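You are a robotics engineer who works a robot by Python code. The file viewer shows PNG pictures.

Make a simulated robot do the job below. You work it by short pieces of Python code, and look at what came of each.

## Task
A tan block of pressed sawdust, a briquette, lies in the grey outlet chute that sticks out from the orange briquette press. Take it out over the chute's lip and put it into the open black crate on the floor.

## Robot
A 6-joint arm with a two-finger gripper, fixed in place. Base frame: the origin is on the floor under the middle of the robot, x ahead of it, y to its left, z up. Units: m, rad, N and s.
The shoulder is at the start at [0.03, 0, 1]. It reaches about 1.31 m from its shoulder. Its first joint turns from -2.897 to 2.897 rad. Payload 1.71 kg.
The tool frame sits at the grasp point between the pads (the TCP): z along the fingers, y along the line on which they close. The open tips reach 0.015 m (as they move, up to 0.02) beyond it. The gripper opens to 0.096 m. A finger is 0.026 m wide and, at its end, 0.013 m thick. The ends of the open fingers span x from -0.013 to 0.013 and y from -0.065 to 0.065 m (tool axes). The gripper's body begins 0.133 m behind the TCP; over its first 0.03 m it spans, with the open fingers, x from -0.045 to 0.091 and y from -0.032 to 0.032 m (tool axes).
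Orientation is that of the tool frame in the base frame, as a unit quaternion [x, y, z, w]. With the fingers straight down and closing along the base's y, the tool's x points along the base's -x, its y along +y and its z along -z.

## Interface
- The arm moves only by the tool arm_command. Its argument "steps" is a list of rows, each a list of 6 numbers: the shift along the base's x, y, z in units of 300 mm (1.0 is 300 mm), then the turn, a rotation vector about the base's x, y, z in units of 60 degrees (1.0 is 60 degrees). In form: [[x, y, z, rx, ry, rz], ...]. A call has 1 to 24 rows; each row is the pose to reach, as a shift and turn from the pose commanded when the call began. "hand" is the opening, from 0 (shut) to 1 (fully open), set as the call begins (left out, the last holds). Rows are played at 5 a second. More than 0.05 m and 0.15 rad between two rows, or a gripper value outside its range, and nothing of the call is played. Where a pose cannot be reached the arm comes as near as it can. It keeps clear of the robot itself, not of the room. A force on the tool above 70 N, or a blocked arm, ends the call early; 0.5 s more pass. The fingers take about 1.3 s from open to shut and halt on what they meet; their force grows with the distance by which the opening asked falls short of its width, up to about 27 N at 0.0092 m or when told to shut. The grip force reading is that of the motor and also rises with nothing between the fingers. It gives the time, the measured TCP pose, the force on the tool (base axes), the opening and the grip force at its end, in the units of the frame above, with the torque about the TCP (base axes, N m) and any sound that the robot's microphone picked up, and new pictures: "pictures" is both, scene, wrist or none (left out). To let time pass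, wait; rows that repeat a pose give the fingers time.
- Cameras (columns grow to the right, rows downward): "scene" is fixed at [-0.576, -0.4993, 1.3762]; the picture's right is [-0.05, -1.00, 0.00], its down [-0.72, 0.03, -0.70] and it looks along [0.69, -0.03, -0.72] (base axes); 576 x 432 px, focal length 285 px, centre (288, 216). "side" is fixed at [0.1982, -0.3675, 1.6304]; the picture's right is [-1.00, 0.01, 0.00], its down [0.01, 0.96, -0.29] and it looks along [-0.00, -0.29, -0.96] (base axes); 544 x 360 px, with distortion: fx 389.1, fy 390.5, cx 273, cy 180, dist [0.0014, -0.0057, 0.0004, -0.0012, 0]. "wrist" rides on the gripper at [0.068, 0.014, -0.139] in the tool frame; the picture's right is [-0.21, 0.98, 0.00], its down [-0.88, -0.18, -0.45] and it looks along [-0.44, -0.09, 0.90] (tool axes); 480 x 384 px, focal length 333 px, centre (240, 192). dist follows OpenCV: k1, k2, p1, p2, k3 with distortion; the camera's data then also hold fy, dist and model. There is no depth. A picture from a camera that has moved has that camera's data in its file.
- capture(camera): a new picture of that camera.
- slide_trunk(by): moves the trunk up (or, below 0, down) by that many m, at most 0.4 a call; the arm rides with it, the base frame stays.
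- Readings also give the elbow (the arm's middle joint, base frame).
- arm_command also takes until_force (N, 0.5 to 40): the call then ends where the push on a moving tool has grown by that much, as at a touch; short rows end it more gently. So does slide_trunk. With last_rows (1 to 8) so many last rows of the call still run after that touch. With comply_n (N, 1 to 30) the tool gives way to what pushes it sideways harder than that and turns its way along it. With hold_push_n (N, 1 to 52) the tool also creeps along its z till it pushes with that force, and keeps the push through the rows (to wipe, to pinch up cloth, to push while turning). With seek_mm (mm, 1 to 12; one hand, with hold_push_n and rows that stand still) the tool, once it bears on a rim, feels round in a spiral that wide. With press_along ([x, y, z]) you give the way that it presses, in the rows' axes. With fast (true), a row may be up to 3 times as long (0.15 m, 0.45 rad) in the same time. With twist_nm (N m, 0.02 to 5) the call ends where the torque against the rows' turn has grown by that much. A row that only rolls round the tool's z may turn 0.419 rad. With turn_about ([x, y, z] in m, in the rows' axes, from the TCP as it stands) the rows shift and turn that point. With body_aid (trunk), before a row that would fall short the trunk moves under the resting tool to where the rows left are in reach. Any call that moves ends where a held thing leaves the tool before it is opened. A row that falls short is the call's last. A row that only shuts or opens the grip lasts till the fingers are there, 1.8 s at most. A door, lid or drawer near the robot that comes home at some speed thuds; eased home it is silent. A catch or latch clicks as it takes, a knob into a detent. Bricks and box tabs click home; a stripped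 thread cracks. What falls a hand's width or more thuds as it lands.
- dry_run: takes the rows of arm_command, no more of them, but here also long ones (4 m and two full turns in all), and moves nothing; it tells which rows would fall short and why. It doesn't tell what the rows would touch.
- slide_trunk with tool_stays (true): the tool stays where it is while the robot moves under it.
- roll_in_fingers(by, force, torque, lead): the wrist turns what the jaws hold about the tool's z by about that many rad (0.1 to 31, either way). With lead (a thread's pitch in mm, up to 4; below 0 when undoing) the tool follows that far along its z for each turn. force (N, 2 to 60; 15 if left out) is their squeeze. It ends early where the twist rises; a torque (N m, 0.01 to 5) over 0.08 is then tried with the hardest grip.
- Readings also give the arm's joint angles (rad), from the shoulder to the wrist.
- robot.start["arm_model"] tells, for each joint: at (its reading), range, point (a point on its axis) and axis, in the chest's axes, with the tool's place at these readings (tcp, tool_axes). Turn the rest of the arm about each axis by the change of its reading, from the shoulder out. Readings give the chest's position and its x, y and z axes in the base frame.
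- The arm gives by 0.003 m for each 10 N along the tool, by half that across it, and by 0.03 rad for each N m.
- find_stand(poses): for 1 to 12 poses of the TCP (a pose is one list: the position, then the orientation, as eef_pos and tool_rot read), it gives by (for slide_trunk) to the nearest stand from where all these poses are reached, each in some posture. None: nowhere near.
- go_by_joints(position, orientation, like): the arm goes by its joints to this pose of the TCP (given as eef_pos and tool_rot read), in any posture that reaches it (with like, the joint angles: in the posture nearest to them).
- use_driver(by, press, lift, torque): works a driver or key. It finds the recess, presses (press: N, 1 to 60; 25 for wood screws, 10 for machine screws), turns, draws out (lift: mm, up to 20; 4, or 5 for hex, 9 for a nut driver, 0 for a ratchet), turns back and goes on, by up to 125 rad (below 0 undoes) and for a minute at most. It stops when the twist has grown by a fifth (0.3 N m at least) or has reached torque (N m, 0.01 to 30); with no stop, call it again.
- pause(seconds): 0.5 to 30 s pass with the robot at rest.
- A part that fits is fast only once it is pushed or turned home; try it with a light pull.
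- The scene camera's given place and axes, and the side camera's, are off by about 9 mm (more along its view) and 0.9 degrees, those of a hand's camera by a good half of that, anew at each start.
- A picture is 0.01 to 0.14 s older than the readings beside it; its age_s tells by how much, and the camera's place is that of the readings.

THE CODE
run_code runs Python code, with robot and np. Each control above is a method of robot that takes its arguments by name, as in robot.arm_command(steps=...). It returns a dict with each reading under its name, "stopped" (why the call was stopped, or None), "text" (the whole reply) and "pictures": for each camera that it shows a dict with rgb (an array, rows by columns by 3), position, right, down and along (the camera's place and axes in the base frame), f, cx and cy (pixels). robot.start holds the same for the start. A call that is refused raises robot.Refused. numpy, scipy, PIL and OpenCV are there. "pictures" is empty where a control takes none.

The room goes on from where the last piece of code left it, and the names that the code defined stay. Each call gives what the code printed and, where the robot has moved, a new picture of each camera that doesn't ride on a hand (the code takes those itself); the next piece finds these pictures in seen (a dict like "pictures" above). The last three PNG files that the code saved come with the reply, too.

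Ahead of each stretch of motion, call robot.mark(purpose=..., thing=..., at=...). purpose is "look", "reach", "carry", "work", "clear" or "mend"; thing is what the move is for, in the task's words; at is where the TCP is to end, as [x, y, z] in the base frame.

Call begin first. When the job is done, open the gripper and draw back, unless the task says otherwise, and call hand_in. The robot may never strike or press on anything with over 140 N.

Request:
begin()

```text
The code runs in /workdir/runs/start0.
time: 0.0
eef_pos: [0.378, -0.3607, 1.0465]
tool_rot: [0.0, 1.0, 0.0, -0.001]
wrist_force: [0.2, 0.4, 0.6]
moment: [-0.02, -0.01, 0.04]
opening: 0.0959
grasp_force: 0.0
joint angles: [0.833, -0.061, 0.0, 2.005, 0.01, 1.56, -0.833]
elbow: [0.0087, 0.0239, 1.5011]
trunk travel left (down, up): [-0.167, 0.223]
chest position: [0.0159, 0.0006, 1.0007]
chest axes: [[0.9999, 0.0004, -0.0156], [-0.0004, 1.0, 0.0], [0.0156, 0.0, 0.9999]]
at 0 s; pictures: scene, side
```

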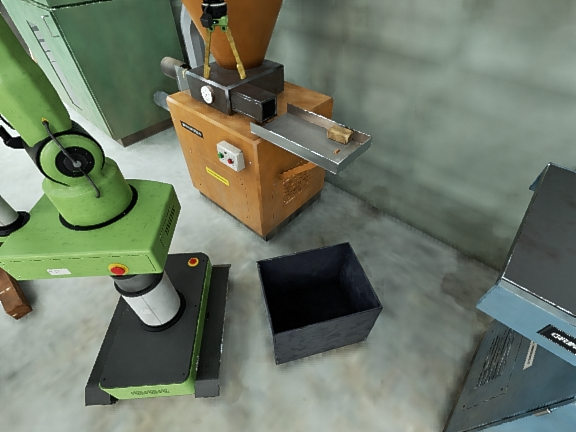

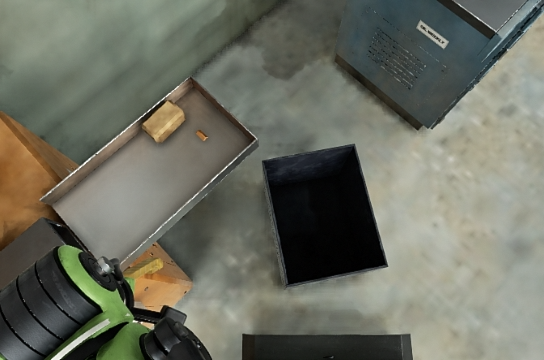

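```python
from PIL import Image
print(robot.start.keys())
print({k:v for k,v in robot.start.items() if k not in('pictures','text')})
P={}
for c in ['scene','side','wrist']:
    r=robot.capture(camera=c)
    p=r['pictures'][c]; P[c]=p
    print(c,{k:v for k,v in p.items() if k!='rgb'})
    im=Image.fromarray(p['rgb']); im.resize((im.width*2,im.height*2),Image.LANCZOS).save(c+'.png')
```

```text
dict_keys(['stopped', 'text', 'time', 'eef_pos', 'tool_rot', 'wrist_force', 'moment', 'opening', 'grasp_force', 'joint angles', 'elbow', 'trunk travel left (down, up)', 'chest position', 'chest axes', 'pictures', 'arm_model'])
{'stopped': None, 'time': 0.0, 'eef_pos': [0.378, -0.3607, 1.0465], 'tool_rot': [0.0, 1.0, 0.0, -0.001], 'wrist_force': [0.2, 0.4, 0.6], 'moment': [-0.02, -0.01, 0.04], 'opening': 0.0959, 'grasp_force': 0.0, 'joint angles': [0.833, -0.061, 0.0, 2.005, 0.01, 1.56, -0.833], 'elbow': [0.0087, 0.0239, 1.5011], 'trunk travel left (down, up)': [-0.167, 0.223], 'chest position': [0.0159, 0.0006, 1.0007], 'chest axes': [[0.9999, 0.0004, -0.0156], [-0.0004, 1.0, 0.0], [0.0156, 0.0, 0.9999]], 'arm_model': {'at': [0.83252, -0.06126, 0.0, 2.00469, 0.00995, 1.56015, -0.8327], 'range': [[-2.86234, 2.86234], [-0.90757, 1.46608], [0.0, 0.0], [0.48869, 2.9147], [-2.86234, 2.86234], [-2.00713, 2.00713], [-3.00197, 3.00197]], 'point': [[0.0172, 0.0, -0.1773], [0.0144, 0.0, 0.0006], [0.0059, 0.0068, 0.15], [-0.0139, 0.0226, 0.4985], [0.2705, -0.2866, 0.3092], [0.3378, -0.3606, 0.3102], [0.3398, -0.3607, 0.2453]], 'axis': [[0.0156, 0.0, -0.9999], [0.0, 0.0, 0.0], [0.0, 0.0, 0.0], [0.0, 0.0, 0.0], [0.673, -0.7396, 0.0105], [0.7393, 0.673, 0.0215], [0.0301, -0.0012, -0.9996]], 'slides': [False, False, False, False, False, False, False], 'tcp': [0.3454, -0.3609, 0.0583], 'tool_axes':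 [[-0.9996, -0.0002, -0.0301], [-0.0002, 1.0, -0.0012], [0.0301, -0.0012, -0.9996]]}}
scene {'position': array([-0.576 , -0.4993,  1.3762]), 'right': array([-0.0465, -0.9989,  0.    ]), 'down': array([-0.7177,  0.0334, -0.6955]), 'along': array([ 0.6948, -0.0324, -0.7185]), 'f': 284.7, 'cx': 288.0, 'cy': 216.0, 'age_s': 0.091}
side {'position': array([ 0.1982, -0.3675,  1.6304]), 'right': array([-1.    ,  0.0074,  0.    ]), 'down': array([ 0.0071,  0.9562, -0.2927]), 'along': array([-0.0022, -0.2927, -0.9562]), 'f': 389.1, 'cx': 273.0, 'cy': 180.0, 'fy': 390.5, 'dist': array([ 0.0014, -0.0057,  0.0004, -0.0012,  0.    ]), 'model': 'radial', 'age_s': 0.08}
wrist {'position': array([ 0.3092, -0.3474,  1.1871]), 'right': array([ 0.2058,  0.9786, -0.0023]), 'down': array([ 0.8769, -0.1833,  0.4442]), 'along': array([ 0.4342, -0.0934, -0.8959]), 'f': 332.9, 'cx': 240.0, 'cy': 192.0, 'age_s': 0.101}
at 0 s; pictures: scene.png, side.png, wrist.png
```

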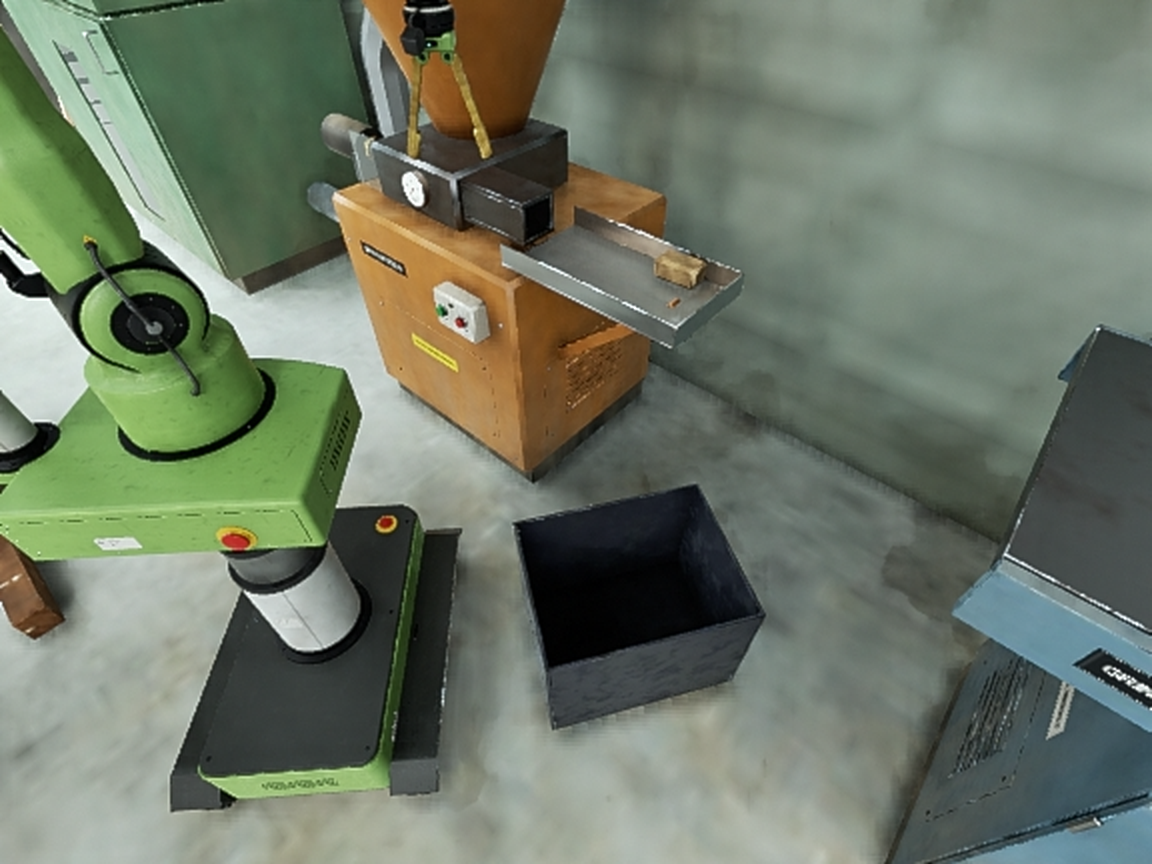

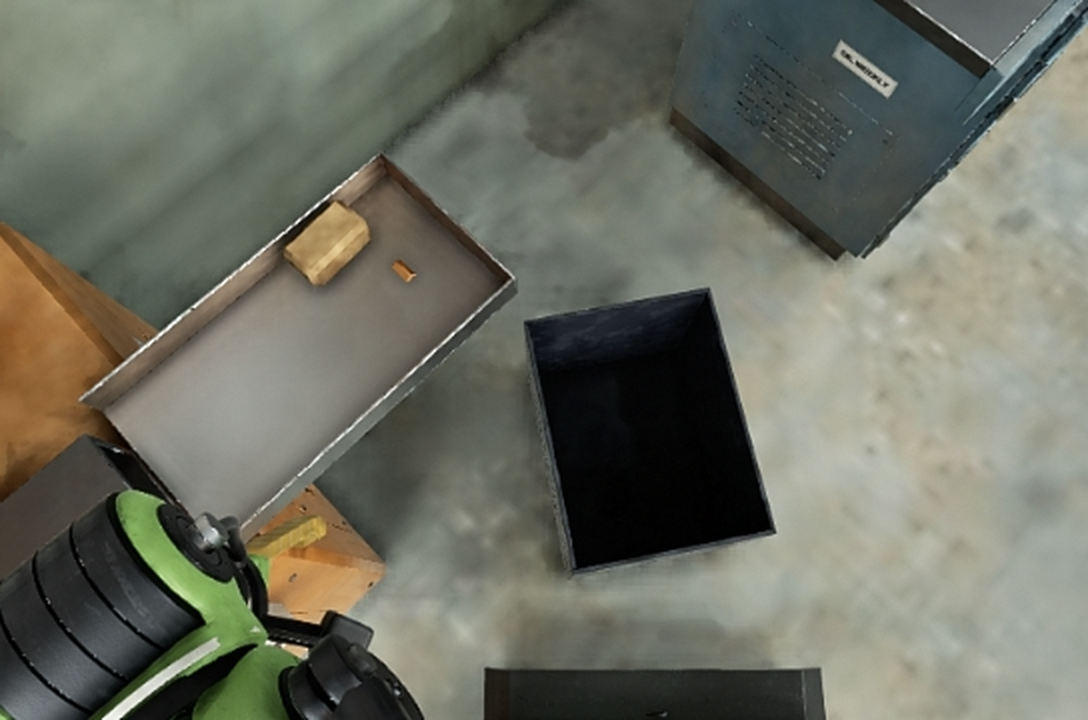

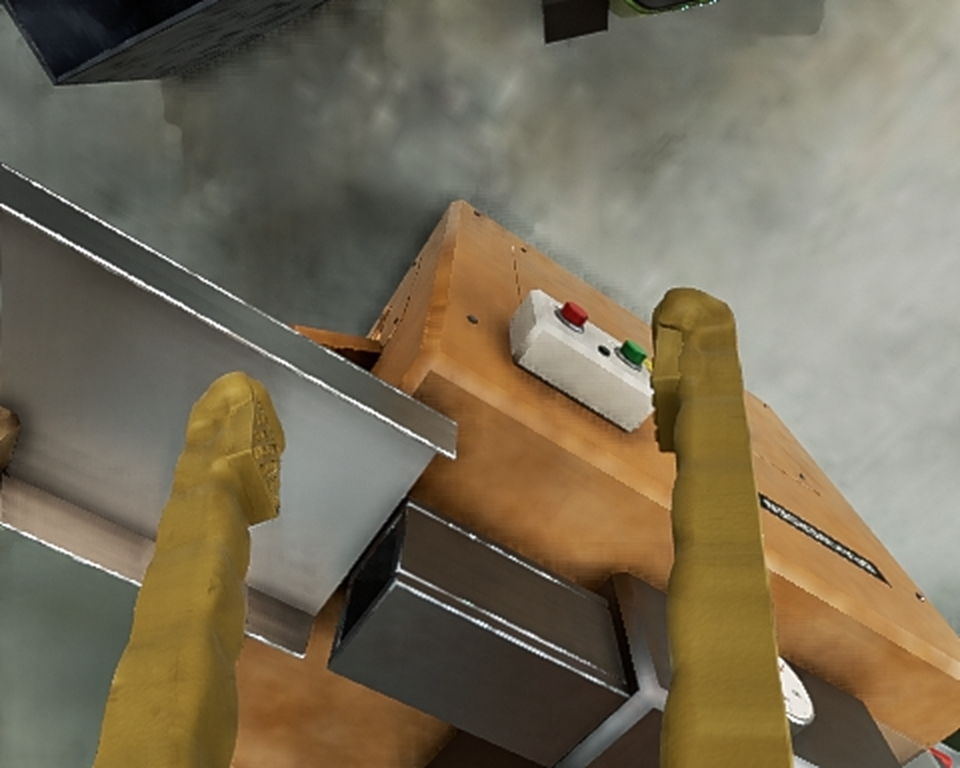

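```python
def crop(p,box,s,name,gamma=1.0):
    a=p['rgb']
    if gamma!=1: a=(255*(a/255.)**gamma).astype(np.uint8)
    im=Image.fromarray(a).crop(box); im.resize((im.width*s,im.height*s),Image.BICUBIC).save(name)
crop(P['scene'],(300,100,380,180),12,'a.png')
crop(P['side'],(125,65,225,165),10,'b.png')
crop(P['scene'],(245,230,395,375),7,'c.png',0.6)
```

```text
at 0 s; pictures: a.png, b.png, c.png
```

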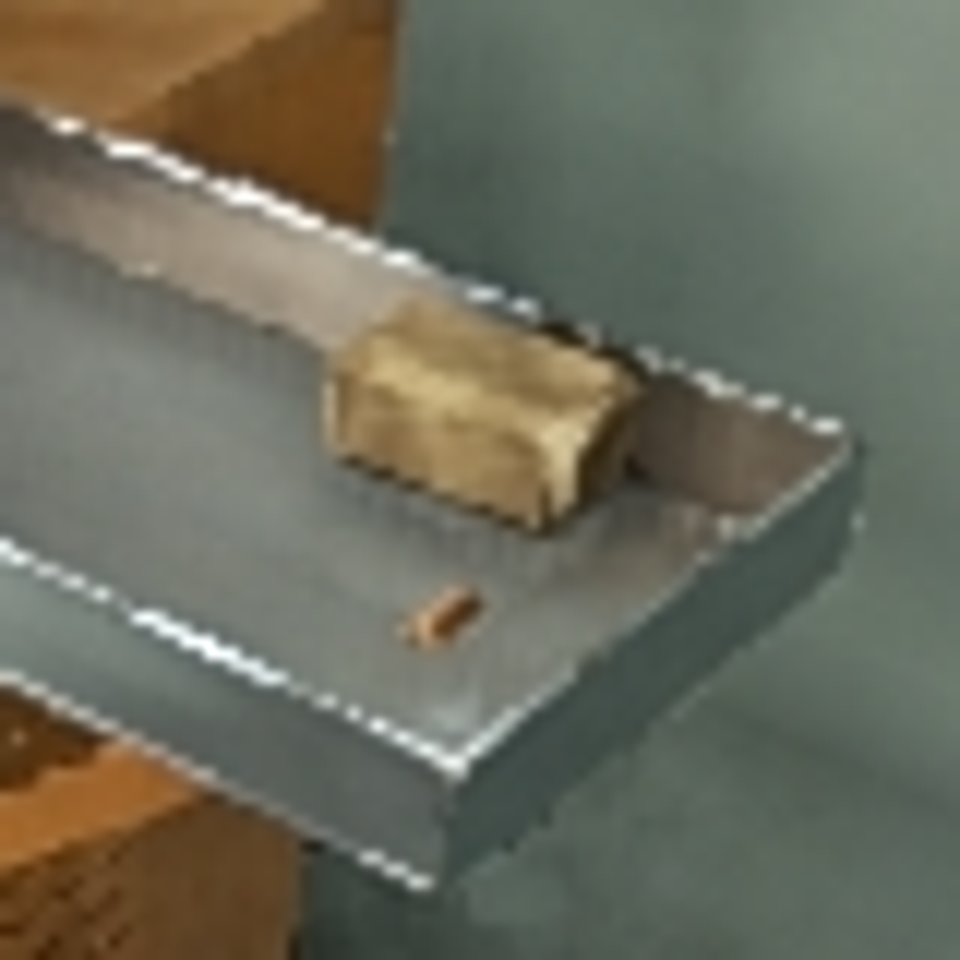

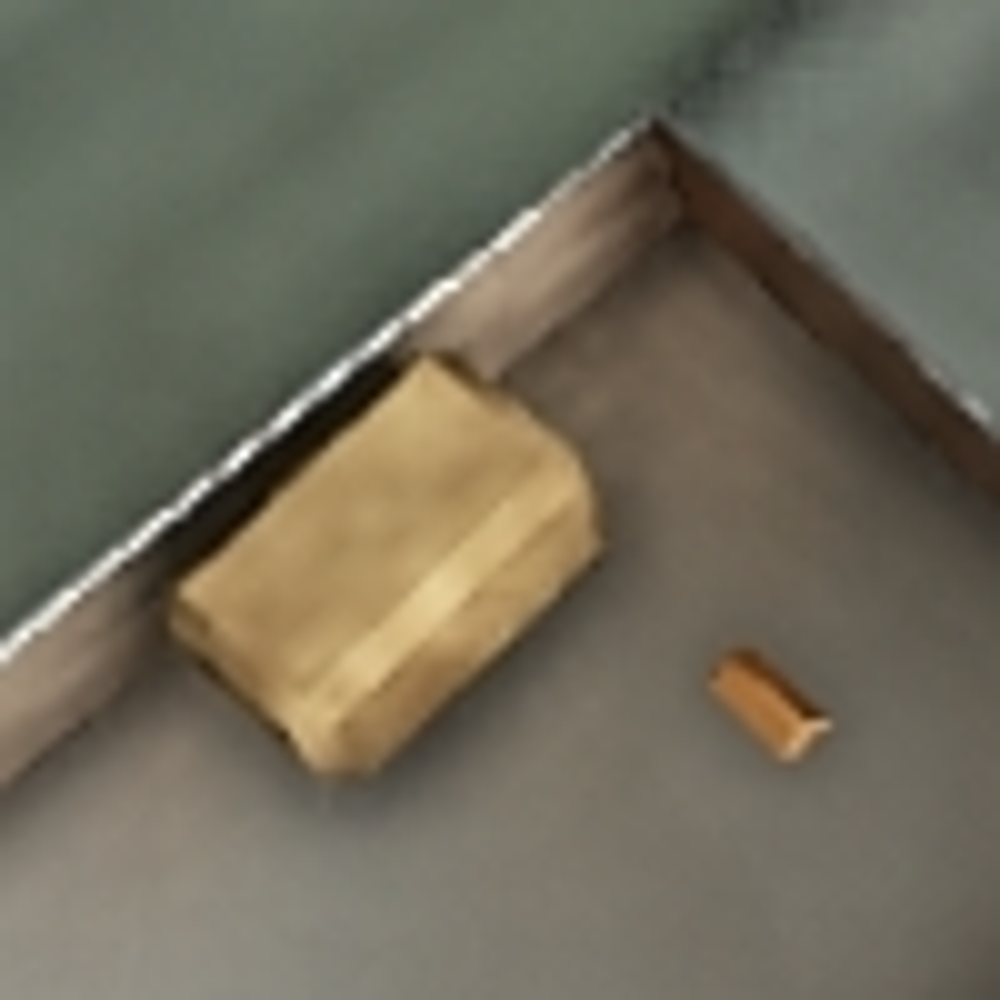

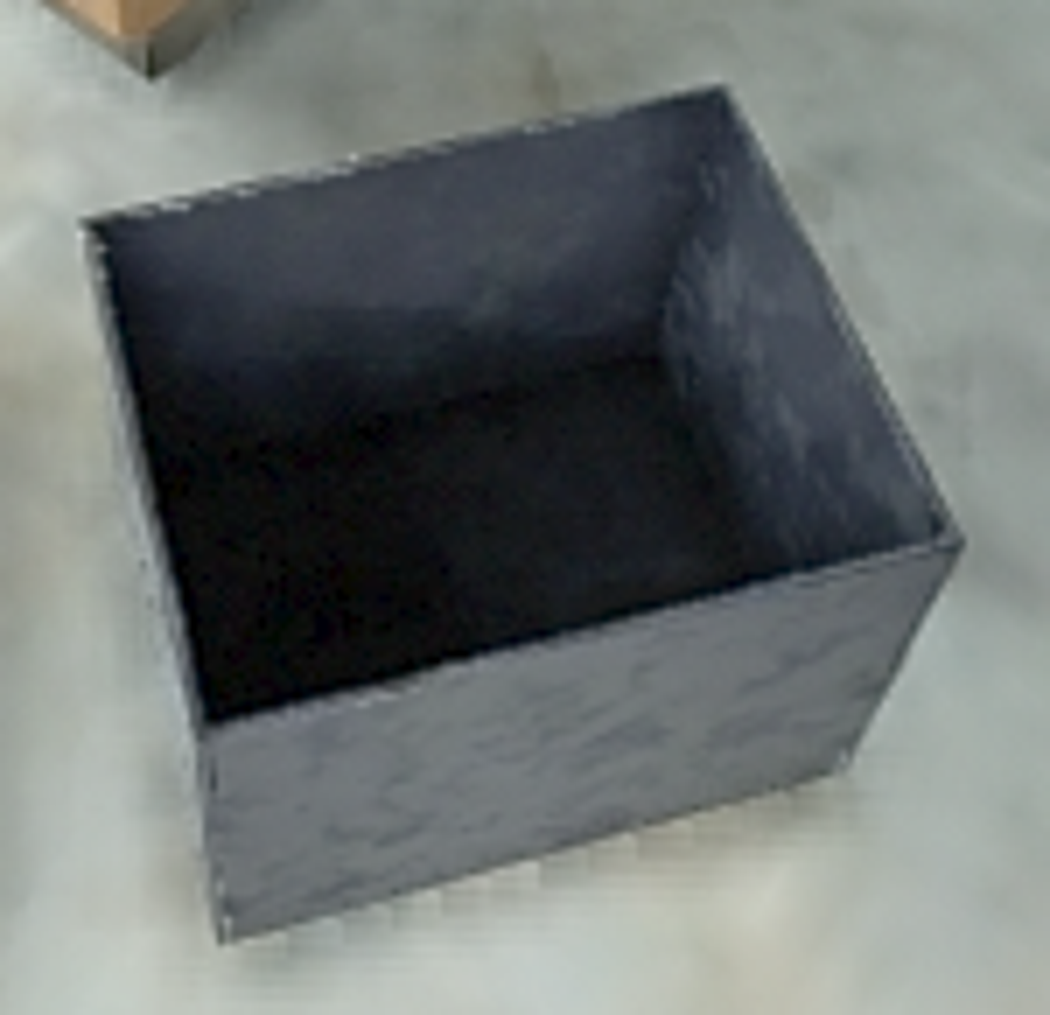

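```python
np.set_printoptions(precision=4,suppress=True)
def ray(p,uv):
    d=p['along']+p['right']*(uv[0]-p['cx'])/p['f']+p['down']*(uv[1]-p['cy'])/p.get('fy',p['f'])
    return np.array(p['position']),d/np.linalg.norm(d)
def tri(*obs):
    A=np.zeros((3,3));b=np.zeros(3);R=[]
    for p,uv in obs:
        o,d=ray(p,uv);M=np.eye(3)-np.outer(d,d);A+=M;b+=M@o;R.append((o,M))
    x=np.linalg.solve(A,b)
    return x,[round(float(np.linalg.norm(M@(x-o))),4) for o,M in R]
def onz(p,uv,z):
    o,d=ray(p,uv);return o+d*(z-o[2])/d[2]
def proj(p,x):
    v=np.array(x)-p['position'];z=v@p['along']
    return np.array([p['cx']+p['f']*(v@p['right'])/z,p['cy']+p.get('fy',p['f'])*(v@p['down'])/z])
S,D,W=P['scene'],P['side'],P['wrist']
a=lambda x,y:(300+x/12,100+y/12)
b=lambda x,y:(125+x/10,65+y/10)
c=lambda x,y:(245+x/7,230+y/7)
h=lambda x,y:(x/2,y/2)
pts={
'chute far tip top':((S,a(850,432)),(D,b(655,118))),
'chute near tip top':((S,a(458,770)),(D,h(515,278))),
'chute near root top':((S,h(501,247)),(D,h(240,530)),(W,h(455,457))),
'chute far root top':((S,h(575,208)),(D,h(81,400)),(W,h(303,657))),
'chip':((S,a(445,618)),(D,b(770,705))),
'briq top far tip':((S,a(635,375)),(D,b(430,355))),
'briq top far root':((S,a(415,305)),(D,b(178,595))),
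'briq top near tip':((S,a(565,430)),(D,b(565,470))),
'briq top near root':((S,a(340,365)),(D,b(310,720))),
'briq bot near tip':((S,a(545,530)),(D,b(603,545))),
'briq bot near root':((S,a(335,455)),(D,b(365,778))),
'crate1':((S,c(82,220)),(D,h(572,573))),
'crate2':((S,c(727,87)),(D,h(525,322))),
'crate3':((S,c(963,540)),(D,h(709,288))),
'crate4':((S,c(203,733)),(D,h(776,533))),
}
X={}
for k,v in pts.items():
    X[k],e=tri(*v);print(k,X[k],e)
print(onz(S,c(222,943),0),onz(S,c(845,770),0),onz(S,c(660,355),0))
```

```text
chute far tip top [ 0.3921 -0.8706  0.8069] [0.008, 0.008]
chute near tip top [ 0.2312 -0.7165  0.7941] [0.0059, 0.0059]
chute near root top [ 0.525  -0.4159  0.8056] [0.0221, 0.0242, 0.0168]
chute far root top [ 0.7016 -0.57    0.8033] [0.0158, 0.0088, 0.0071]
chip [ 0.3673 -0.7414  0.7563] [0.0072, 0.0072]
briq top far tip [ 0.4439 -0.8127  0.7989] [0.0076, 0.0076]
briq top far root [ 0.4984 -0.75    0.797 ] [0.0094, 0.0094]
briq top near tip [ 0.4101 -0.7827  0.7988] [0.0074, 0.0074]
briq top near root [ 0.4664 -0.72    0.7929] [0.0095, 0.0095]
briq bot near tip [ 0.4089 -0.7811  0.7623] [0.0073, 0.0073]
briq bot near root [ 0.4626 -0.72    0.7605] [0.0084, 0.0084]
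crate1 [ 0.1554 -0.4015  0.3414] [0.0055, 0.0055]
crate2 [ 0.2309 -0.821   0.3564] [0.0052, 0.0052]
crate3 [-0.0914 -0.8825  0.3627] [0.0023, 0.0023]
crate4 [-0.1723 -0.4671  0.3524] [0.0011, 0.0011]
[-0.1667 -0.4679  0.    ] [-0.0781 -0.8907  0.    ] [ 0.2455 -0.8207  0.    ]
at 0 s; pictures: none, as the robot has not moved
```

```python
from scipy.spatial.transform import Rotation as Rot
R0=Rot.from_quat([0,1,0,0])
def Q(yaw): return (Rot.from_euler('z',yaw,degrees=True)*R0)
g=[0.455,-0.765,0.78]
print(robot.find_stand(poses=[g+list(Q(-41).as_quat())])['text'])
for z in [0.03,0.05,0.08,0.12,0.2]:
  for y in [-0.56,-0.64]:
    print(z,y,robot.find_stand(poses=[[0.03,y,z]+list(Q(-80).as_quat())])['text'])
```

```text
by: 0.0
0.03 -0.56 by: None
0.03 -0.64 by: None
0.05 -0.56 by: None
0.05 -0.64 by: None
0.08 -0.56 by: None
0.08 -0.64 by: None
0.12 -0.56 by: None
0.12 -0.64 by: None
0.2 -0.56 by: None
0.2 -0.64 by: None
at 0 s; pictures: scene, side
```

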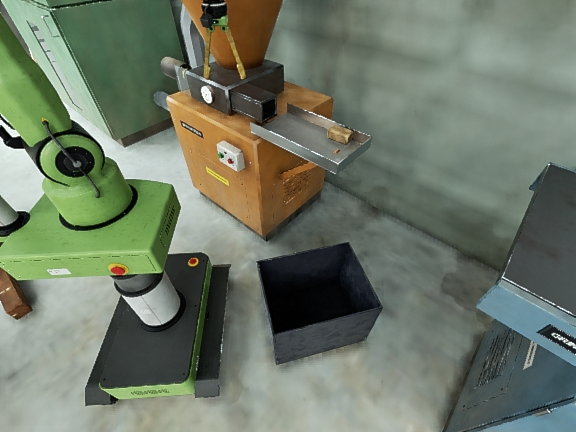

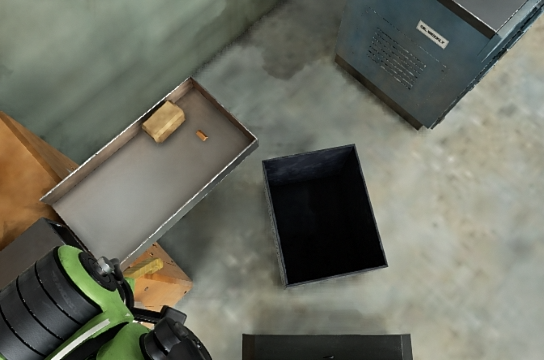

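```python
cur_p=np.array(robot.start['eef_pos']);cur_R=Rot.from_quat(robot.start['tool_rot'])
def row(p,R,p0=None,R0_=None):
    p0=cur_p if p0 is None else p0; R0_=cur_R if R0_ is None else R0_
    return list((np.array(p)-p0)/0.3)+list((R*R0_.inv()).as_rotvec()/np.radians(60))
rows=[row([0.455,-0.765,0.9],Q(-41)),row([0.03,-0.62,0.85],Q(-80))]+[row([0.03,-0.62,z],Q(-80)) for z in [0.6,0.5,0.4,0.35,0.3,0.25,0.2,0.15,0.1]]
print(robot.dry_run(steps=rows)['text'])
for z in [0.25,0.3,0.35,0.4]:
  for y in [-0.5,-0.56,-0.64,-0.72]:
    print(z,y,robot.find_stand(poses=[[0.03,y,z]+list(Q(-80).as_quat())])['text'])
```

```text
would fall short: row 4, 5, 6, 7, 8, 9, 10, 11 (row 4: joint 3 at its end (1 is at the shoulder); short by 0.075 m and 0.0 rad; no clear posture reaches the last pose from here; with body_aid the robot looks for a place from which the rows are in reach)
0.25 -0.5 by: None
0.25 -0.56 by: None
0.25 -0.64 by: None
0.25 -0.72 by: None
0.3 -0.5 by: None
0.3 -0.56 by: None
0.3 -0.64 by: None
0.3 -0.72 by: -0.1
0.35 -0.5 by: None
0.35 -0.56 by: None
0.35 -0.64 by: None
0.35 -0.72 by: -0.1
0.4 -0.5 by: None
0.4 -0.56 by: None
0.4 -0.64 by: None
0.4 -0.72 by: 0.0
at 0 s; pictures: scene, side
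```

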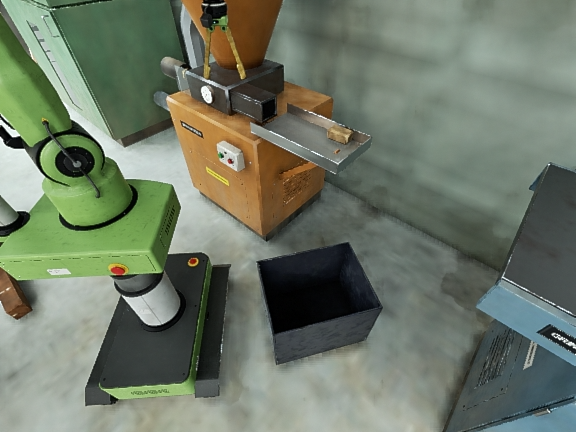

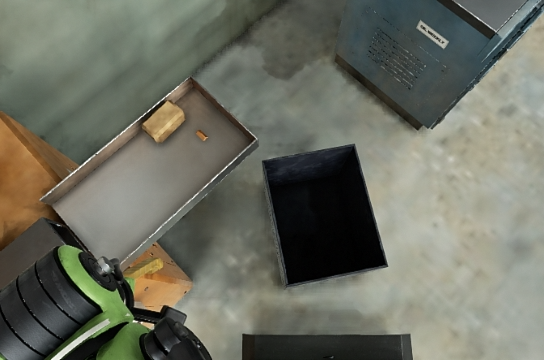

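```python
import re
def QT(yaw,tilt):  # tilt>0: fingers point back toward the robot (+y)
    return Rot.from_euler('x',tilt,degrees=True)*Q(yaw)
for y in [-0.62,-0.68,-0.72,-0.76,-0.80,-0.84,-0.9]:
    zs=list(np.round(np.arange(0.6,0.09,-0.025),3))
    rows=[row([0.03,y,0.85],Q(-80))]+[row([0.03,y,z],Q(-80)) for z in zs]
    t=robot.dry_run(steps=rows)['text']
    m=re.search(r'\(row (\d+):(.*?)rad',t)
    print(y, zs[int(m.group(1))-2] if m else None, m.group(2) if m else t)
```

```text
-0.62 0.55  joint 3 at its end (1 is at the shoulder); short by 0.024 m and 0.0 
-0.68 0.425  joint 3 at its end (1 is at the shoulder); short by 0.024 m and 0.0 
-0.72 0.35  joint 2, 3 at its end (1 is at the shoulder); short by 0.007 m and 0.0 
-0.76 0.35  joint 2 at its end (1 is at the shoulder); short by 0.021 m and 0.0 
-0.8 0.375  joint 2 at its end (1 is at the shoulder); short by 0.013 m and 0.0 
-0.84 0.4  joint 2 at its end (1 is at the shoulder); short by 0.01 m and 0.0 
-0.9 0.45  joint 2 at its end (1 is at the shoulder); short by 0.003 m and 0.0
at 0 s; pictures: scene, side
```

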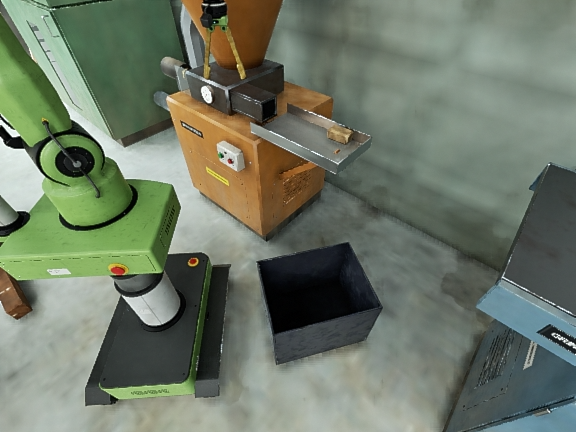

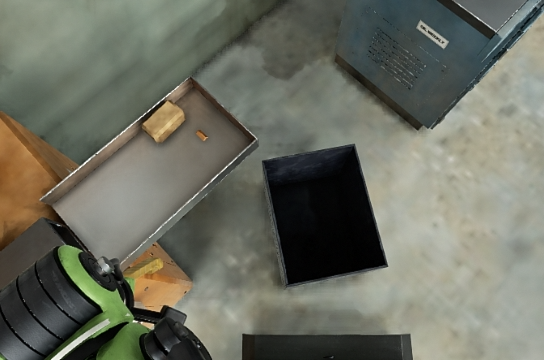

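```python
from scipy.spatial.transform import Slerp
print('wall',onz(D,h(400,135),0),onz(D,h(560,0),0))
cmd_p=np.array(robot.start['eef_pos']);cmd_R=Rot.from_quat(robot.start['tool_rot'])
def ease(n): 
    t=np.arange(1,n+1)/n; return 0.5-0.5*np.cos(np.pi*t)
def play(poses,**kw):
    global cmd_p,cmd_R
    rows=[[float(v) for v in row(p,R,cmd_p,cmd_R)] for p,R in poses]
    r=robot.arm_command(steps=rows,**kw)
    if r['stopped'] is None: cmd_p,cmd_R=np.array(poses[-1][0]),poses[-1][1]
    else: cmd_p,cmd_R=np.array(r['eef_pos']),Rot.from_quat(r['tool_rot'])
    print(r['text']); return r
def bez(ctrl,R1,n):
    ctrl=[cmd_p]+[np.array(c_) for c_ in ctrl]
    def B(t):
        q=list(ctrl)
        while len(q)>1: q=[(1-t)*q[i]+t*q[i+1] for i in range(len(q)-1)]
        return q[0]
    ts=np.linspace(0,1,400);pp=np.array([B(t) for t in ts]);L=np.r_[0,np.cumsum(np.linalg.norm(np.diff(pp,axis=0),axis=1))]
    sl=Slerp([0,1],Rot.concatenate([cmd_R,R1]))
    return [(B(np.interp(s*L[-1],L,ts)),sl(min(s,1))) for s in ease(n)]
hov=[0.452,-0.763,0.875]
poses=bez([[0.44,-0.70,1.0],hov],Q(-42),16)
print(robot.dry_run(steps=[row(p,R,cmd_p,cmd_R) for p,R in poses])['text'])
robot.mark(purpose='reach',thing='briquette',at=hov)
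r=play(poses,hand=1.0,pictures='wrist')
W1=robot.capture(camera='wrist')['pictures']['wrist']; r1=r
crop(W1,(0,0,480,384),2,'w1.png')
```

```text
wall [ 0.5411 -1.4326  0.    ] [ 0.1516 -1.8233  0.    ]
every row is in reach
time: 4.3
eef_pos: [0.4507, -0.7626, 0.8748]
tool_rot: [0.359, 0.933, -0.003, -0.001]
wrist_force: [-0.1, -0.1, -0.7]
moment: [-0.01, 0.03, 0.0]
opening: 0.0959
grasp_force: 0.0
joint angles: [1.084, 0.791, 0.0, 2.059, 0.01, 1.559, -0.347]
elbow: [0.1964, -0.3134, 1.3507]
joints allow a turn about the tool's z of: [3.316, -2.618]
trunk travel left (down, up): [-0.167, 0.223]
chest position: [0.0159, 0.0005, 1.0007]
chest axes: [[0.9999, 0.0001, -0.0156], [-0.0001, 1.0, 0.0001], [0.0156, -0.0001, 0.9999]]
at 4 s; pictures: scene, side, w1.png
```

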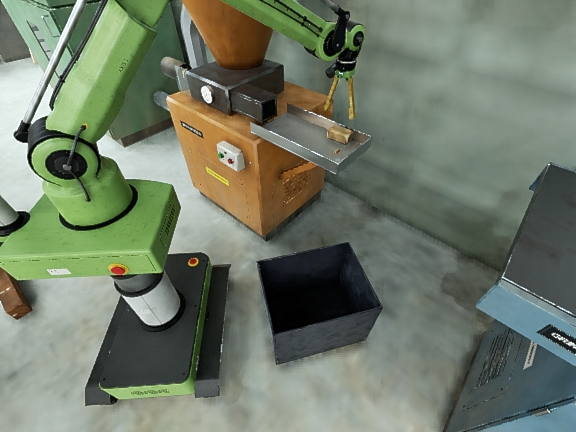

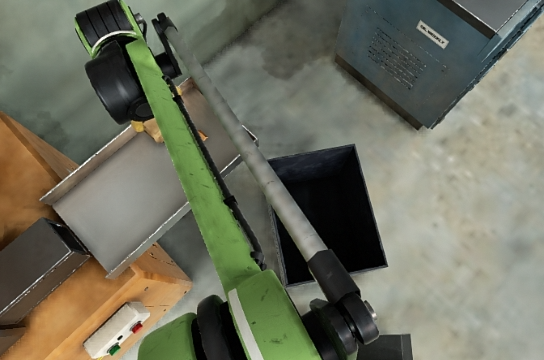

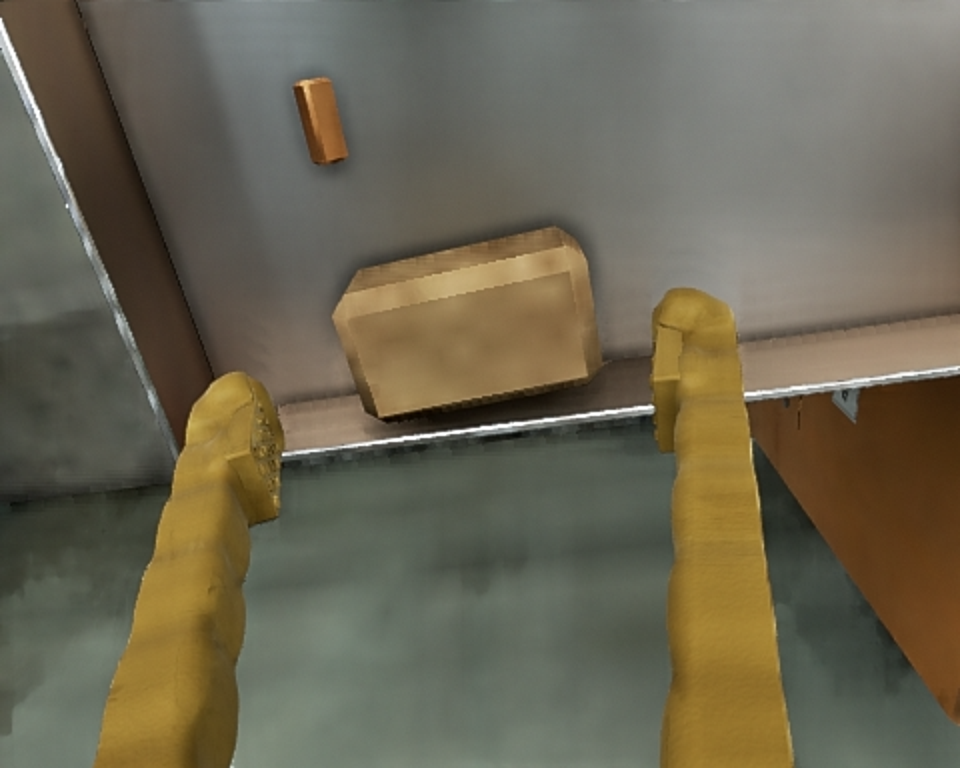

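```python
crop(W1,(150,100,320,230),6,'a.png')
S1=seen['scene'];D1=seen['side']
crop(S1,(305,85,385,165),12,'b.png')
crop(W1,(80,130,380,280),4,'c.png')
print({k:v for k,v in W1.items() if k!='rgb'})
R1=Rot.from_quat(r1['tool_rot']);p1=np.array(r1['eef_pos'])
for t in [[0,0.048,0],[0,-0.048,0],[0,0.048,0.015],[0,-0.048,0.015],[0.013,0.048,-0.015],[-0.013,0.048,-0.015],[0.013,-0.048,-0.015],[-0.013,-0.048,-0.015],[0,0,0]]:
    x=p1+R1.apply(t);print(t,(proj(W1,x)-[80,130])*4,(proj(S1,x)-[305,85])*12)
```

```text
{'position': array([ 0.4099, -0.7056,  1.0137]), 'right': array([ 0.8097,  0.5868, -0.0042]), 'down': array([ 0.5262, -0.7229,  0.4477]), 'along': array([ 0.2596, -0.3648, -0.8942]), 'f': 332.9, 'cx': 240.0, 'cy': 192.0, 'age_s': 0.081}
[0, 0.048, 0] [1054.9765  173.4532] [347.6513 276.02  ]
[0, -0.048, 0] [250.5532 326.6106] [608.7601 363.4077]
[0, 0.048, 0.015] [1020.9093  125.3902] [342.5683 320.6189]
[0, -0.048, 0.015] [280.4837 269.1126] [600.8572 408.914 ]
[0.013, 0.048, -0.015] [1088.0816  115.472 ] [330.439  244.6265]
[-0.013, 0.048, -0.015] [1102.6794  337.1515] [374.945  216.6415]
[0.013, -0.048, -0.015] [172.5036 292.9992] [595.277  332.2095]
[-0.013, -0.048, -0.015] [254.5925 488.7015] [638.0877 301.9332]
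[0, 0, 0] [641.4681 252.1828] [475.6216 318.849 ]
at 4 s; pictures: a.png, b.png, c.png
```

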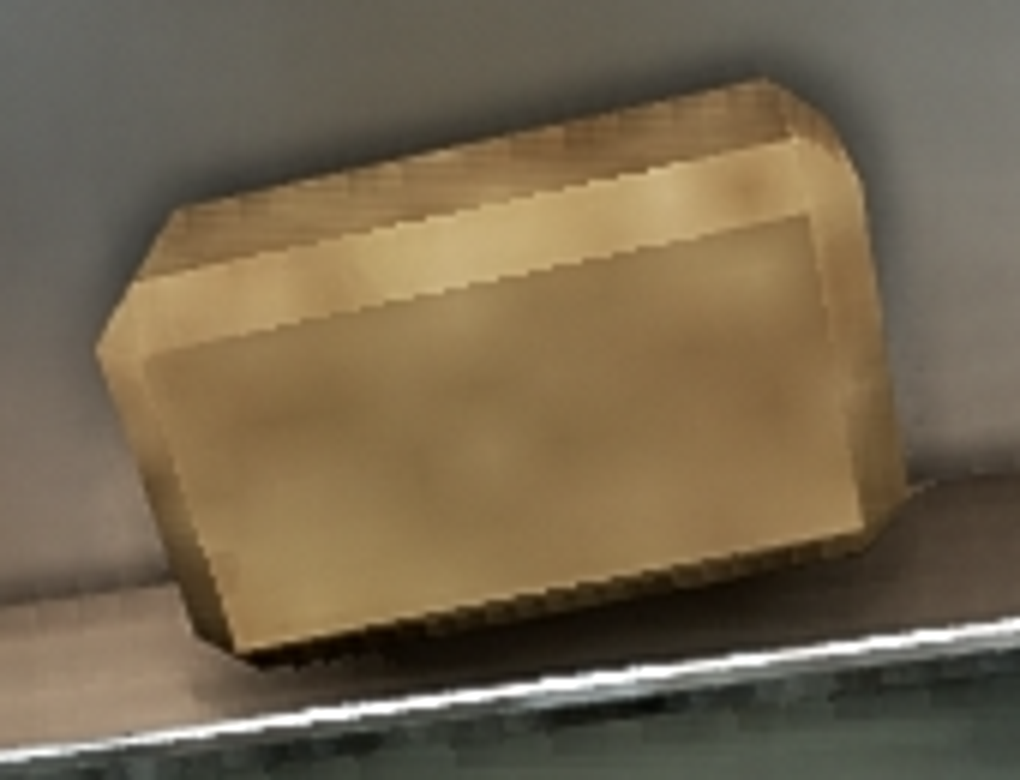

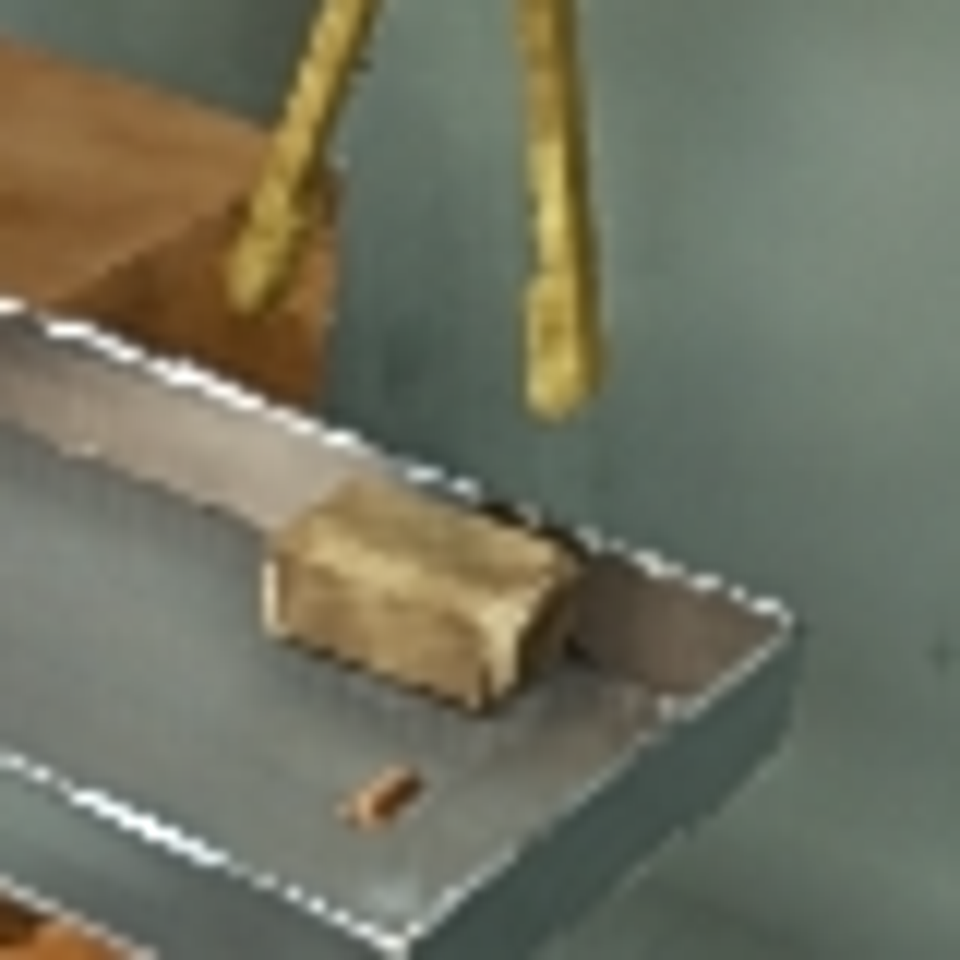

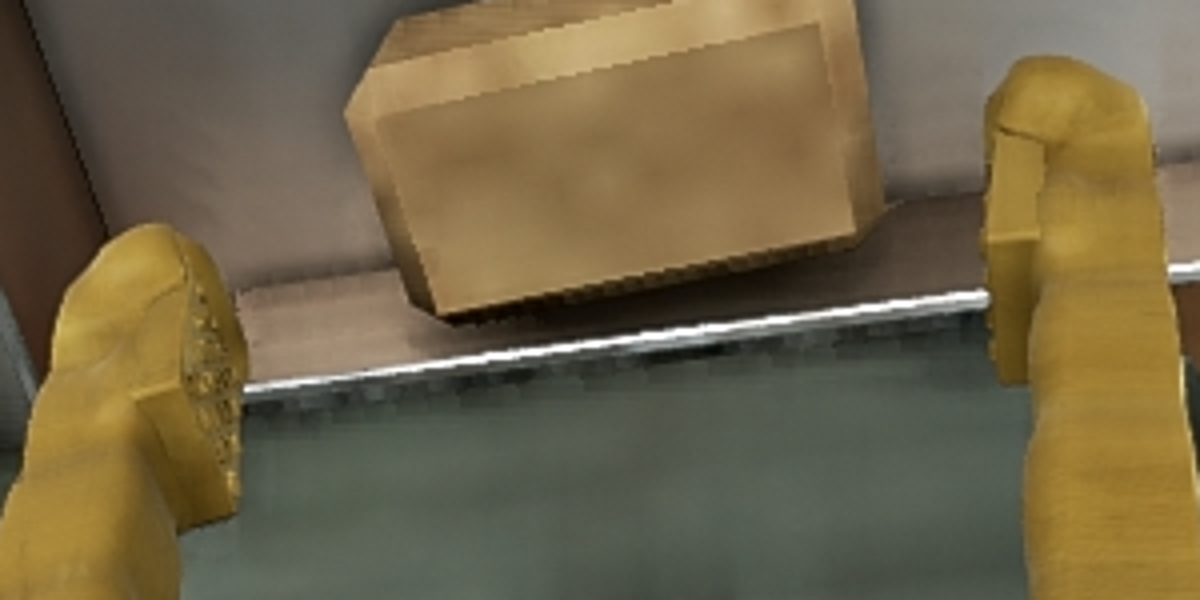

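```python
crop(S,(185,0,265,90),10,'a.png')
crop(D,(100,235,200,315),10,'b.png')
crop(D1,(20,170,200,360),5,'c.png')
```

```text
at 4 s; pictures: a.png, b.png, c.png
```

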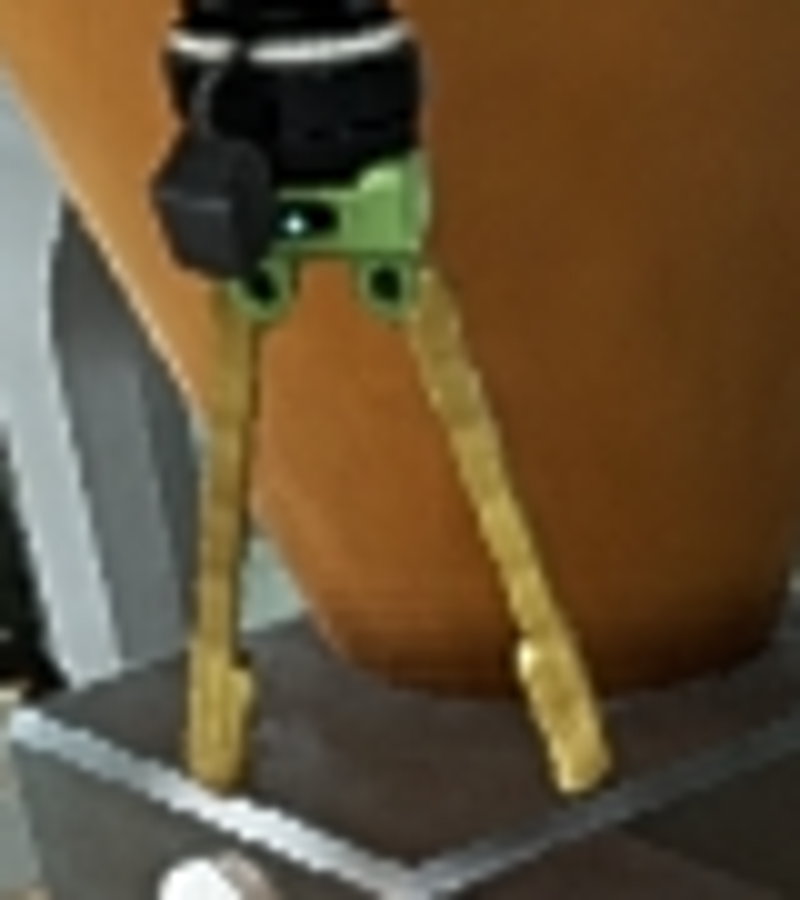

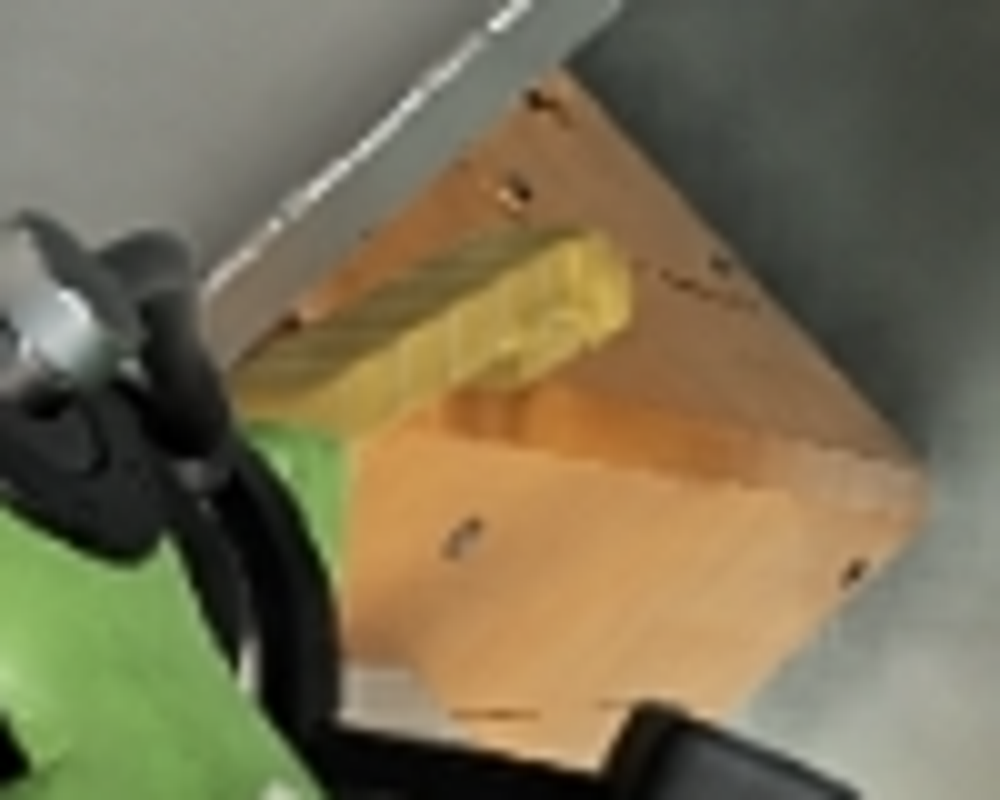

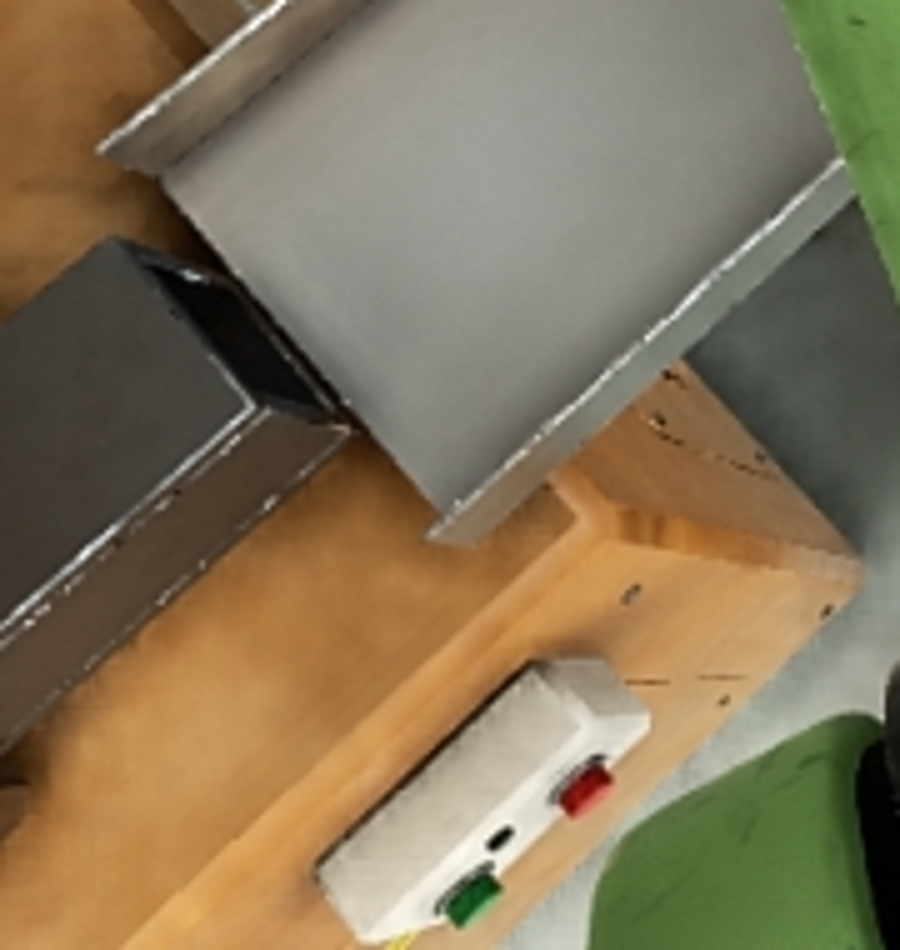

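```python
crop(S,(205,80,305,180),10,'a.png')
crop(D,(180,65,280,165),10,'b.png')
crop(D,(250,130,400,300),6,'c.png',0.45)
```

```text
at 4 s; pictures: a.png, b.png, c.png
```

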